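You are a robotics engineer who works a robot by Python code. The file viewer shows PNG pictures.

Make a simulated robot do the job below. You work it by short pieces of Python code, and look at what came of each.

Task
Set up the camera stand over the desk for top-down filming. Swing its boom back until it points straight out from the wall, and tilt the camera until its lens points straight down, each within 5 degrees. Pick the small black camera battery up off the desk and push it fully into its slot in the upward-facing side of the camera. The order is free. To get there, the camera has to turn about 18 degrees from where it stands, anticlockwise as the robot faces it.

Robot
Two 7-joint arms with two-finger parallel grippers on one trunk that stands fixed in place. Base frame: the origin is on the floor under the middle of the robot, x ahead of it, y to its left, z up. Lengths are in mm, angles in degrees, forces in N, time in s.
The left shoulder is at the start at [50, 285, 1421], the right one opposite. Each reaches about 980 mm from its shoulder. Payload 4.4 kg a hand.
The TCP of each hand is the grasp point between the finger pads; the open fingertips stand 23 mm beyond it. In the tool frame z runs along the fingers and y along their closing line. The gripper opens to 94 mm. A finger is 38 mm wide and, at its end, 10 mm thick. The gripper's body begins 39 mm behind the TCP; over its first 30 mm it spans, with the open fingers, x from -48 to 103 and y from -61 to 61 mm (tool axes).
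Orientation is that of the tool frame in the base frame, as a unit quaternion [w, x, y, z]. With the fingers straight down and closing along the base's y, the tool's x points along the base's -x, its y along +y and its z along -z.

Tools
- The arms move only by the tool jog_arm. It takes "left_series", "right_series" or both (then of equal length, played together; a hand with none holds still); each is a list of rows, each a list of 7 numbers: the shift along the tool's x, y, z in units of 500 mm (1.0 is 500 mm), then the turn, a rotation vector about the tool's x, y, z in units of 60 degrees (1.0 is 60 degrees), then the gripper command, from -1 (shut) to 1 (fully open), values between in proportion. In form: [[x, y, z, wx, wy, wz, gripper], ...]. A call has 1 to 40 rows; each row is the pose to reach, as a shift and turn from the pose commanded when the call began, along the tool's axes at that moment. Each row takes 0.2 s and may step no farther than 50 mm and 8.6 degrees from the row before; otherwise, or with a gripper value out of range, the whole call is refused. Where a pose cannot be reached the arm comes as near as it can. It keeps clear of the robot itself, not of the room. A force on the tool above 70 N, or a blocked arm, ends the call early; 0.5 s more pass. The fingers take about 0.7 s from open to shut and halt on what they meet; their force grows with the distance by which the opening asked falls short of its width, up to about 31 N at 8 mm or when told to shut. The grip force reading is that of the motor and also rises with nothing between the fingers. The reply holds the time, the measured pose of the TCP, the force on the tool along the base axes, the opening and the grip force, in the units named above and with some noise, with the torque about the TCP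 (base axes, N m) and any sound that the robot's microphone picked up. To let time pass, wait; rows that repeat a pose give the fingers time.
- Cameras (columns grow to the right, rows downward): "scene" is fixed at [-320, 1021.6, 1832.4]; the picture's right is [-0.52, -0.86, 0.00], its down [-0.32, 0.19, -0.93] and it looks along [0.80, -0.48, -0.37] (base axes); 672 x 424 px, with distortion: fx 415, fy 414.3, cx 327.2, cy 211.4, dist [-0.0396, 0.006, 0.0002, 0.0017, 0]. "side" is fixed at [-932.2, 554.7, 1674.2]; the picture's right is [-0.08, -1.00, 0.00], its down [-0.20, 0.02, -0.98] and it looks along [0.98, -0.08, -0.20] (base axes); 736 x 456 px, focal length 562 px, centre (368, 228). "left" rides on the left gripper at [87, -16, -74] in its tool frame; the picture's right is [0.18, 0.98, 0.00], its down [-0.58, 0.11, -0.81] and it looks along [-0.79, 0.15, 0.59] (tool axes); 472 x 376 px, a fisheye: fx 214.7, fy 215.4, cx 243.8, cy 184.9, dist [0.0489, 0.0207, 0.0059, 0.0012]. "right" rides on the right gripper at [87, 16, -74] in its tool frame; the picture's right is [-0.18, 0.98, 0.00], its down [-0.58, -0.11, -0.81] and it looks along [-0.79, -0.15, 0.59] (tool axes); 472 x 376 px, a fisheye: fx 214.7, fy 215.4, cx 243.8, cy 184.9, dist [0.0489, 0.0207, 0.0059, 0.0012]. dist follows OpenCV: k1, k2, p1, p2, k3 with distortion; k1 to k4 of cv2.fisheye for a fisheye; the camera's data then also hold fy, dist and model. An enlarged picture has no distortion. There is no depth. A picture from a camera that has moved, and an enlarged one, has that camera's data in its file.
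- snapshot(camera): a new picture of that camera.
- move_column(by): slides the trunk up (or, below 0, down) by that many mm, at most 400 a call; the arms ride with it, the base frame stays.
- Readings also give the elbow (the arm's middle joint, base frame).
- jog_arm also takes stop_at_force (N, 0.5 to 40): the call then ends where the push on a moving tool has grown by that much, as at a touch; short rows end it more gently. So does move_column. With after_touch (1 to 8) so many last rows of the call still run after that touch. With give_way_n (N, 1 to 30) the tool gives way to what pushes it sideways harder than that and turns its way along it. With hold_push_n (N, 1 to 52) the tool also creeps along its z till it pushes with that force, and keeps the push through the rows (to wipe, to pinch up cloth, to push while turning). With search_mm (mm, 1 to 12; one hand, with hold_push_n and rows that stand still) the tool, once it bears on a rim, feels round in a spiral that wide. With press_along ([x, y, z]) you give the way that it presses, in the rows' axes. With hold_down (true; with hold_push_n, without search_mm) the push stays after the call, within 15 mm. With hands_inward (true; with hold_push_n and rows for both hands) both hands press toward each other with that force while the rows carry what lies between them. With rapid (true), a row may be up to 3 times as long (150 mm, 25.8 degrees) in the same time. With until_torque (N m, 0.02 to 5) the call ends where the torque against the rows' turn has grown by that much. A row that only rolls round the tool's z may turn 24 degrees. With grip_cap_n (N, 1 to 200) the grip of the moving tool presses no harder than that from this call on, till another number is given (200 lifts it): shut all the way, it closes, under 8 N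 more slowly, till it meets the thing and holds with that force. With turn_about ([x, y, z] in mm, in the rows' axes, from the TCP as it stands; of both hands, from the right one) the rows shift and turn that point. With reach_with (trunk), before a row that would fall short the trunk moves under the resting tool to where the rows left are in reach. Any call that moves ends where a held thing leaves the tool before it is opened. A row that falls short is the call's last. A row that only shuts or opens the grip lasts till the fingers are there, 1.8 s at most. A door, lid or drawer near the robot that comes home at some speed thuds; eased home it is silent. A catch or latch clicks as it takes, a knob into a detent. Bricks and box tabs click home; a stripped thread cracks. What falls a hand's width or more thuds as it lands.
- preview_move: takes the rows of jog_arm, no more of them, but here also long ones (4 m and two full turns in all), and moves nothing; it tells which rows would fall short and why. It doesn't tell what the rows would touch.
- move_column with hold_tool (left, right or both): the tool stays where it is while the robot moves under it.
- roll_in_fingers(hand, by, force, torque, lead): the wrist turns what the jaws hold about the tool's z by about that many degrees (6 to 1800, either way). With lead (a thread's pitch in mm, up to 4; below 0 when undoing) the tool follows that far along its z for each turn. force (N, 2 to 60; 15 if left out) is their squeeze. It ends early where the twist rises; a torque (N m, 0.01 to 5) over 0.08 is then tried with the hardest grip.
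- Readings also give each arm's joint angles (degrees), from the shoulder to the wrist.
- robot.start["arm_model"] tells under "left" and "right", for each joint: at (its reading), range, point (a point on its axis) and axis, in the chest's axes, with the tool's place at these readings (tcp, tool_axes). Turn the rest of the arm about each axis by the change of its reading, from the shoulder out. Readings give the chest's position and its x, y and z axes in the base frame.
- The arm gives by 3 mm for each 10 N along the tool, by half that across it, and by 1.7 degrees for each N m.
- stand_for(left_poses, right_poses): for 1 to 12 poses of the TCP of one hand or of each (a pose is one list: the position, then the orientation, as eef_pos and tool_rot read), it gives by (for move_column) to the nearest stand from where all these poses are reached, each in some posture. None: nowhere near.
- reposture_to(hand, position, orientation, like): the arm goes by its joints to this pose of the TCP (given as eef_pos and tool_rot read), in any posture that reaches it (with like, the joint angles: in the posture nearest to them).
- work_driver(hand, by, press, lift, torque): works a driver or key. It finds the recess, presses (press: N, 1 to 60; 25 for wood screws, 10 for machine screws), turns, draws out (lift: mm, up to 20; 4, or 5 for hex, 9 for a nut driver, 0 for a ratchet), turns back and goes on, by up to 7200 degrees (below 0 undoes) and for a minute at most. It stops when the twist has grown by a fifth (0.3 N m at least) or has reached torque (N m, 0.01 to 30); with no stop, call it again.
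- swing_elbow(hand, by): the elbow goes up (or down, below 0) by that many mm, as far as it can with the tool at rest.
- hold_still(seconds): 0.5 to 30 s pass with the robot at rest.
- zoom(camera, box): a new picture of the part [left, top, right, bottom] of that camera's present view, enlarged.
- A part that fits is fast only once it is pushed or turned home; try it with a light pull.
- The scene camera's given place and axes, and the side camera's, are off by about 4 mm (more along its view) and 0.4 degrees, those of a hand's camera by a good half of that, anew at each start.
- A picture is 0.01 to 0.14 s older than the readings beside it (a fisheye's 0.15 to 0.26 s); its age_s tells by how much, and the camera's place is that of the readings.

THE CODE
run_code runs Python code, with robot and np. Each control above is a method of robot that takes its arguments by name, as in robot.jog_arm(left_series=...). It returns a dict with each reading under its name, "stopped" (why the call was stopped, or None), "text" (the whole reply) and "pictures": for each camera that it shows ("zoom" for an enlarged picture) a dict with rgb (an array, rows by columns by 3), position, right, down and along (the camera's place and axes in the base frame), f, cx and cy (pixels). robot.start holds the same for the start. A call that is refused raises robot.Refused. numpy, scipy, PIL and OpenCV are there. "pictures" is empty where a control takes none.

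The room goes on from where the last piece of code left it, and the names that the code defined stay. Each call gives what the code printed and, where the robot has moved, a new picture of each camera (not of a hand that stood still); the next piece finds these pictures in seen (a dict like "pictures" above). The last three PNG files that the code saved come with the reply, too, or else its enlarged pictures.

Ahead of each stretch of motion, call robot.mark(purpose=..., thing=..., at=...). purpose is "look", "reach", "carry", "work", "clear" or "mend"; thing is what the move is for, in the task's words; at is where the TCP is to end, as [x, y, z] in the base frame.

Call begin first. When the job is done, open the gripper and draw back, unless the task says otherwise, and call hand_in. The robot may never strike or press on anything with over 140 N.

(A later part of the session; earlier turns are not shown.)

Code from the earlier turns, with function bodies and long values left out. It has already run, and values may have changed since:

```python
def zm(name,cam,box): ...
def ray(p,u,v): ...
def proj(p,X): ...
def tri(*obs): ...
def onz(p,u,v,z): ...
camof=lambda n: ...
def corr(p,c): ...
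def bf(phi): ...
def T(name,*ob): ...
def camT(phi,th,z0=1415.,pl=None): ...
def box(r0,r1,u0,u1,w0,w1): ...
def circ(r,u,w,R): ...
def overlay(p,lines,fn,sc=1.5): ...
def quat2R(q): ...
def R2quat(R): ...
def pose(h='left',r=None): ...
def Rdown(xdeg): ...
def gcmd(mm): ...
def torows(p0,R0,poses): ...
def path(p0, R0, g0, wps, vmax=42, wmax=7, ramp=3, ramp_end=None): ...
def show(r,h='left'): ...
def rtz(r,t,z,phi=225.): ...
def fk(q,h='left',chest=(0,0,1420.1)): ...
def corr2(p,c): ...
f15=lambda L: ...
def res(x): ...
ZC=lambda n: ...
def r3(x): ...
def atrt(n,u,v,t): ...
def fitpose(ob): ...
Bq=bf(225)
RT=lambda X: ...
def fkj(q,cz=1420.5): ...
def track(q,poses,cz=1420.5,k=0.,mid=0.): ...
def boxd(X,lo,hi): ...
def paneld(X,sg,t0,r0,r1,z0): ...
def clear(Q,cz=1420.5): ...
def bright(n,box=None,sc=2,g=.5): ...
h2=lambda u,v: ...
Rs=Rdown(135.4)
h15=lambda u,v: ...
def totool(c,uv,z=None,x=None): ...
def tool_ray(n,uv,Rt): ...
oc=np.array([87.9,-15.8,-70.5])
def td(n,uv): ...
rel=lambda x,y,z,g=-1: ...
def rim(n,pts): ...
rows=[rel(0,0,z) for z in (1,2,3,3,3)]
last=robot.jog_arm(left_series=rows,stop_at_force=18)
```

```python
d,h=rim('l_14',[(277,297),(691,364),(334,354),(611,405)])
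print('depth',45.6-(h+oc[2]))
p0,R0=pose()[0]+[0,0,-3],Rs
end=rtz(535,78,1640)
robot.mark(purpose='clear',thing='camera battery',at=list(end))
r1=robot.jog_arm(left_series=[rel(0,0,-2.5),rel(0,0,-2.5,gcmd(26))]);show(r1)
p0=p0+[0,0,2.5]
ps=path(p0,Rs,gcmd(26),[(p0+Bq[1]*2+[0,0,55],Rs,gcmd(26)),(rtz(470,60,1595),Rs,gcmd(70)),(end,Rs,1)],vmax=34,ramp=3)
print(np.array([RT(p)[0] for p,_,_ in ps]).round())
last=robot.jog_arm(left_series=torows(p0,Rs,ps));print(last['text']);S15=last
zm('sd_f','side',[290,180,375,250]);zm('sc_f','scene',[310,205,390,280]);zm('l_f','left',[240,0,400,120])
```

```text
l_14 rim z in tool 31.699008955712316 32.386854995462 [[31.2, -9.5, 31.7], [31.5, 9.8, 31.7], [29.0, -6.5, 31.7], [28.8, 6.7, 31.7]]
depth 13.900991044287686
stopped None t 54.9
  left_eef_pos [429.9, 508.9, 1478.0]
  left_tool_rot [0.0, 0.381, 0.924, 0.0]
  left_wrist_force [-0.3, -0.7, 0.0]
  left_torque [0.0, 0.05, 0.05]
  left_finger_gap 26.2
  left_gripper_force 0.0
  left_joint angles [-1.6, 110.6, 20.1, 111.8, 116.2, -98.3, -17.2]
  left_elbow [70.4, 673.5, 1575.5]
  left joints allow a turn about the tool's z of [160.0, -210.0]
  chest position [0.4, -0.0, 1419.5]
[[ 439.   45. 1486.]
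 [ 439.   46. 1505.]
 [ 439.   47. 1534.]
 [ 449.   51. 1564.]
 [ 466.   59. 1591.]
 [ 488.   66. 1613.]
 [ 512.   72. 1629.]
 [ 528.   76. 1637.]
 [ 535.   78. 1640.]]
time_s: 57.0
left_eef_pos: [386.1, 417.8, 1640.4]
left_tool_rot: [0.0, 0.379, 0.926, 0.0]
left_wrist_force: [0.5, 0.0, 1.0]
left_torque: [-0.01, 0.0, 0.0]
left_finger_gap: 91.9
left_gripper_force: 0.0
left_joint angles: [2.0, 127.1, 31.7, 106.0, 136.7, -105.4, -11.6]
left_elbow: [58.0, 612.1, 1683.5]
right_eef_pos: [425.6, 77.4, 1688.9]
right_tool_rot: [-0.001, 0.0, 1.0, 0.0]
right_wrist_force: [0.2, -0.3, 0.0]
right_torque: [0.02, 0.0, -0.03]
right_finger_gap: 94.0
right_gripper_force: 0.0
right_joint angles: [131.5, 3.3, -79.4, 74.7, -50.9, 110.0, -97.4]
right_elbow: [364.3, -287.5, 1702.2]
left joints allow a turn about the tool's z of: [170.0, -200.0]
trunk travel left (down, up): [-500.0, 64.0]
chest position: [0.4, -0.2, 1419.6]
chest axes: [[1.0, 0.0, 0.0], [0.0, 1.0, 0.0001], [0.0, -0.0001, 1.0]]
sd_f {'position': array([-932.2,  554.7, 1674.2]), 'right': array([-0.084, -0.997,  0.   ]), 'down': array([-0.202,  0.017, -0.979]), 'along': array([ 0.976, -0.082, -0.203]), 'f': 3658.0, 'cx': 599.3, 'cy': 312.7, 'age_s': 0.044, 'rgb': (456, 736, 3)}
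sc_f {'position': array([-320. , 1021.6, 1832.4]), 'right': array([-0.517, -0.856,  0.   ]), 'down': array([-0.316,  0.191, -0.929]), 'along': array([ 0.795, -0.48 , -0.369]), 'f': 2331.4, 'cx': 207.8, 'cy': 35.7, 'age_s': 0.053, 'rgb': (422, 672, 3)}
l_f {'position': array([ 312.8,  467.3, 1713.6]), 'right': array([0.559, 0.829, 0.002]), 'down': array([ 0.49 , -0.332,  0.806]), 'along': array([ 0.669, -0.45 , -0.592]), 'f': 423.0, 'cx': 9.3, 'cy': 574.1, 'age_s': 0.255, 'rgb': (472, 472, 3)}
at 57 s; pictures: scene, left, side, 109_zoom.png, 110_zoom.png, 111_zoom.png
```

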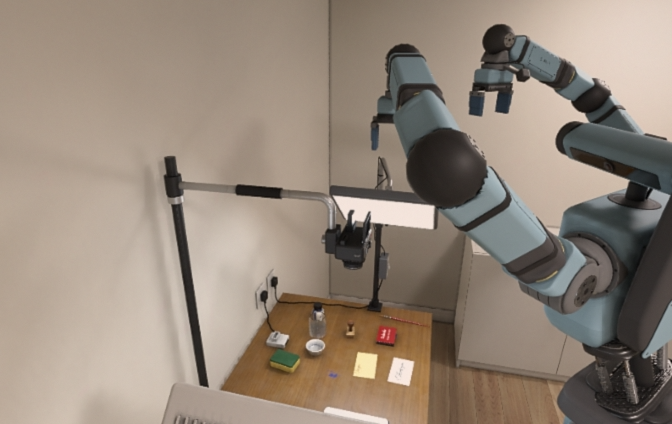

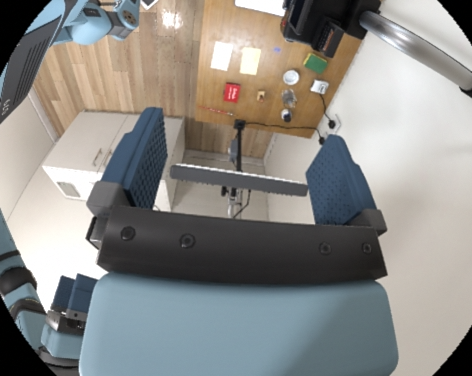

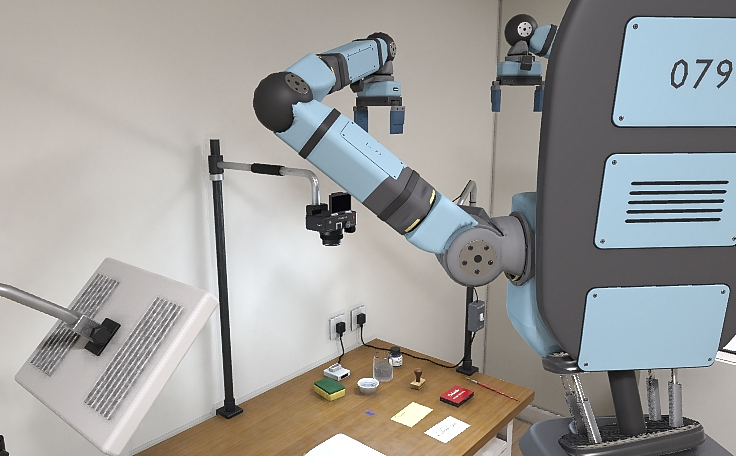

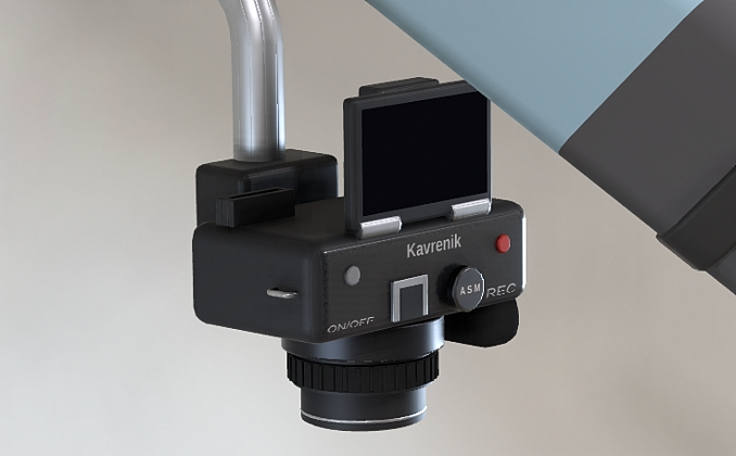

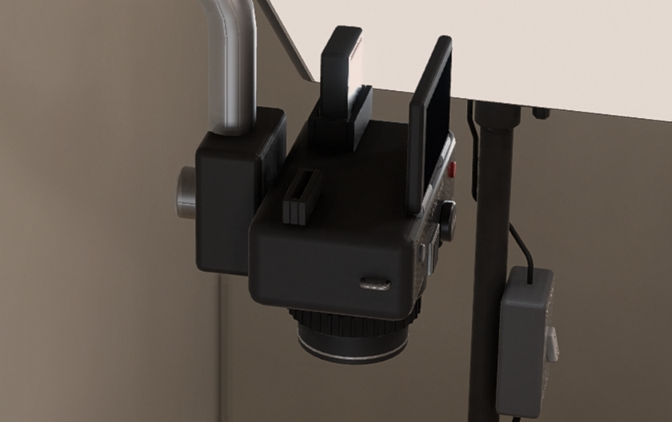

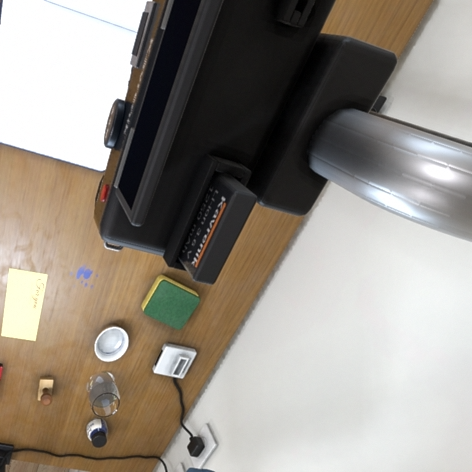

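```python
print('boom, tilt',fitpose([('lugL','sd_f',282,295),('lugL','sc_f',375,284),('on','sd_f',352,275),('rec','sd_f',503,244),('lens','sd_f',364,419),('rec','sc_f',451,169),('dial','sd_f',470,290)]))
X,e=tri((ZC('sc_f'),343,42),(ZC('sd_f'),398,83));print('battery top',RT(X),e,'floor + battery height',1433+40.8)
```

```text
boom, tilt (array([225.338,  -0.076]), array([-0.5, -1.5,  0.1,  0.7,  0.7,  0. , -0.5, -0.7, -0.4, -1.3,  0.3, -0.3, -0.4, -1.4]))
battery top [[ 440.503   35.705 1473.702]] [0.315 0.315] floor + battery height 1473.8
at 57 s; pictures: none, as the robot has not moved
```

Request:
hand_in()

```text
Handed in.
```

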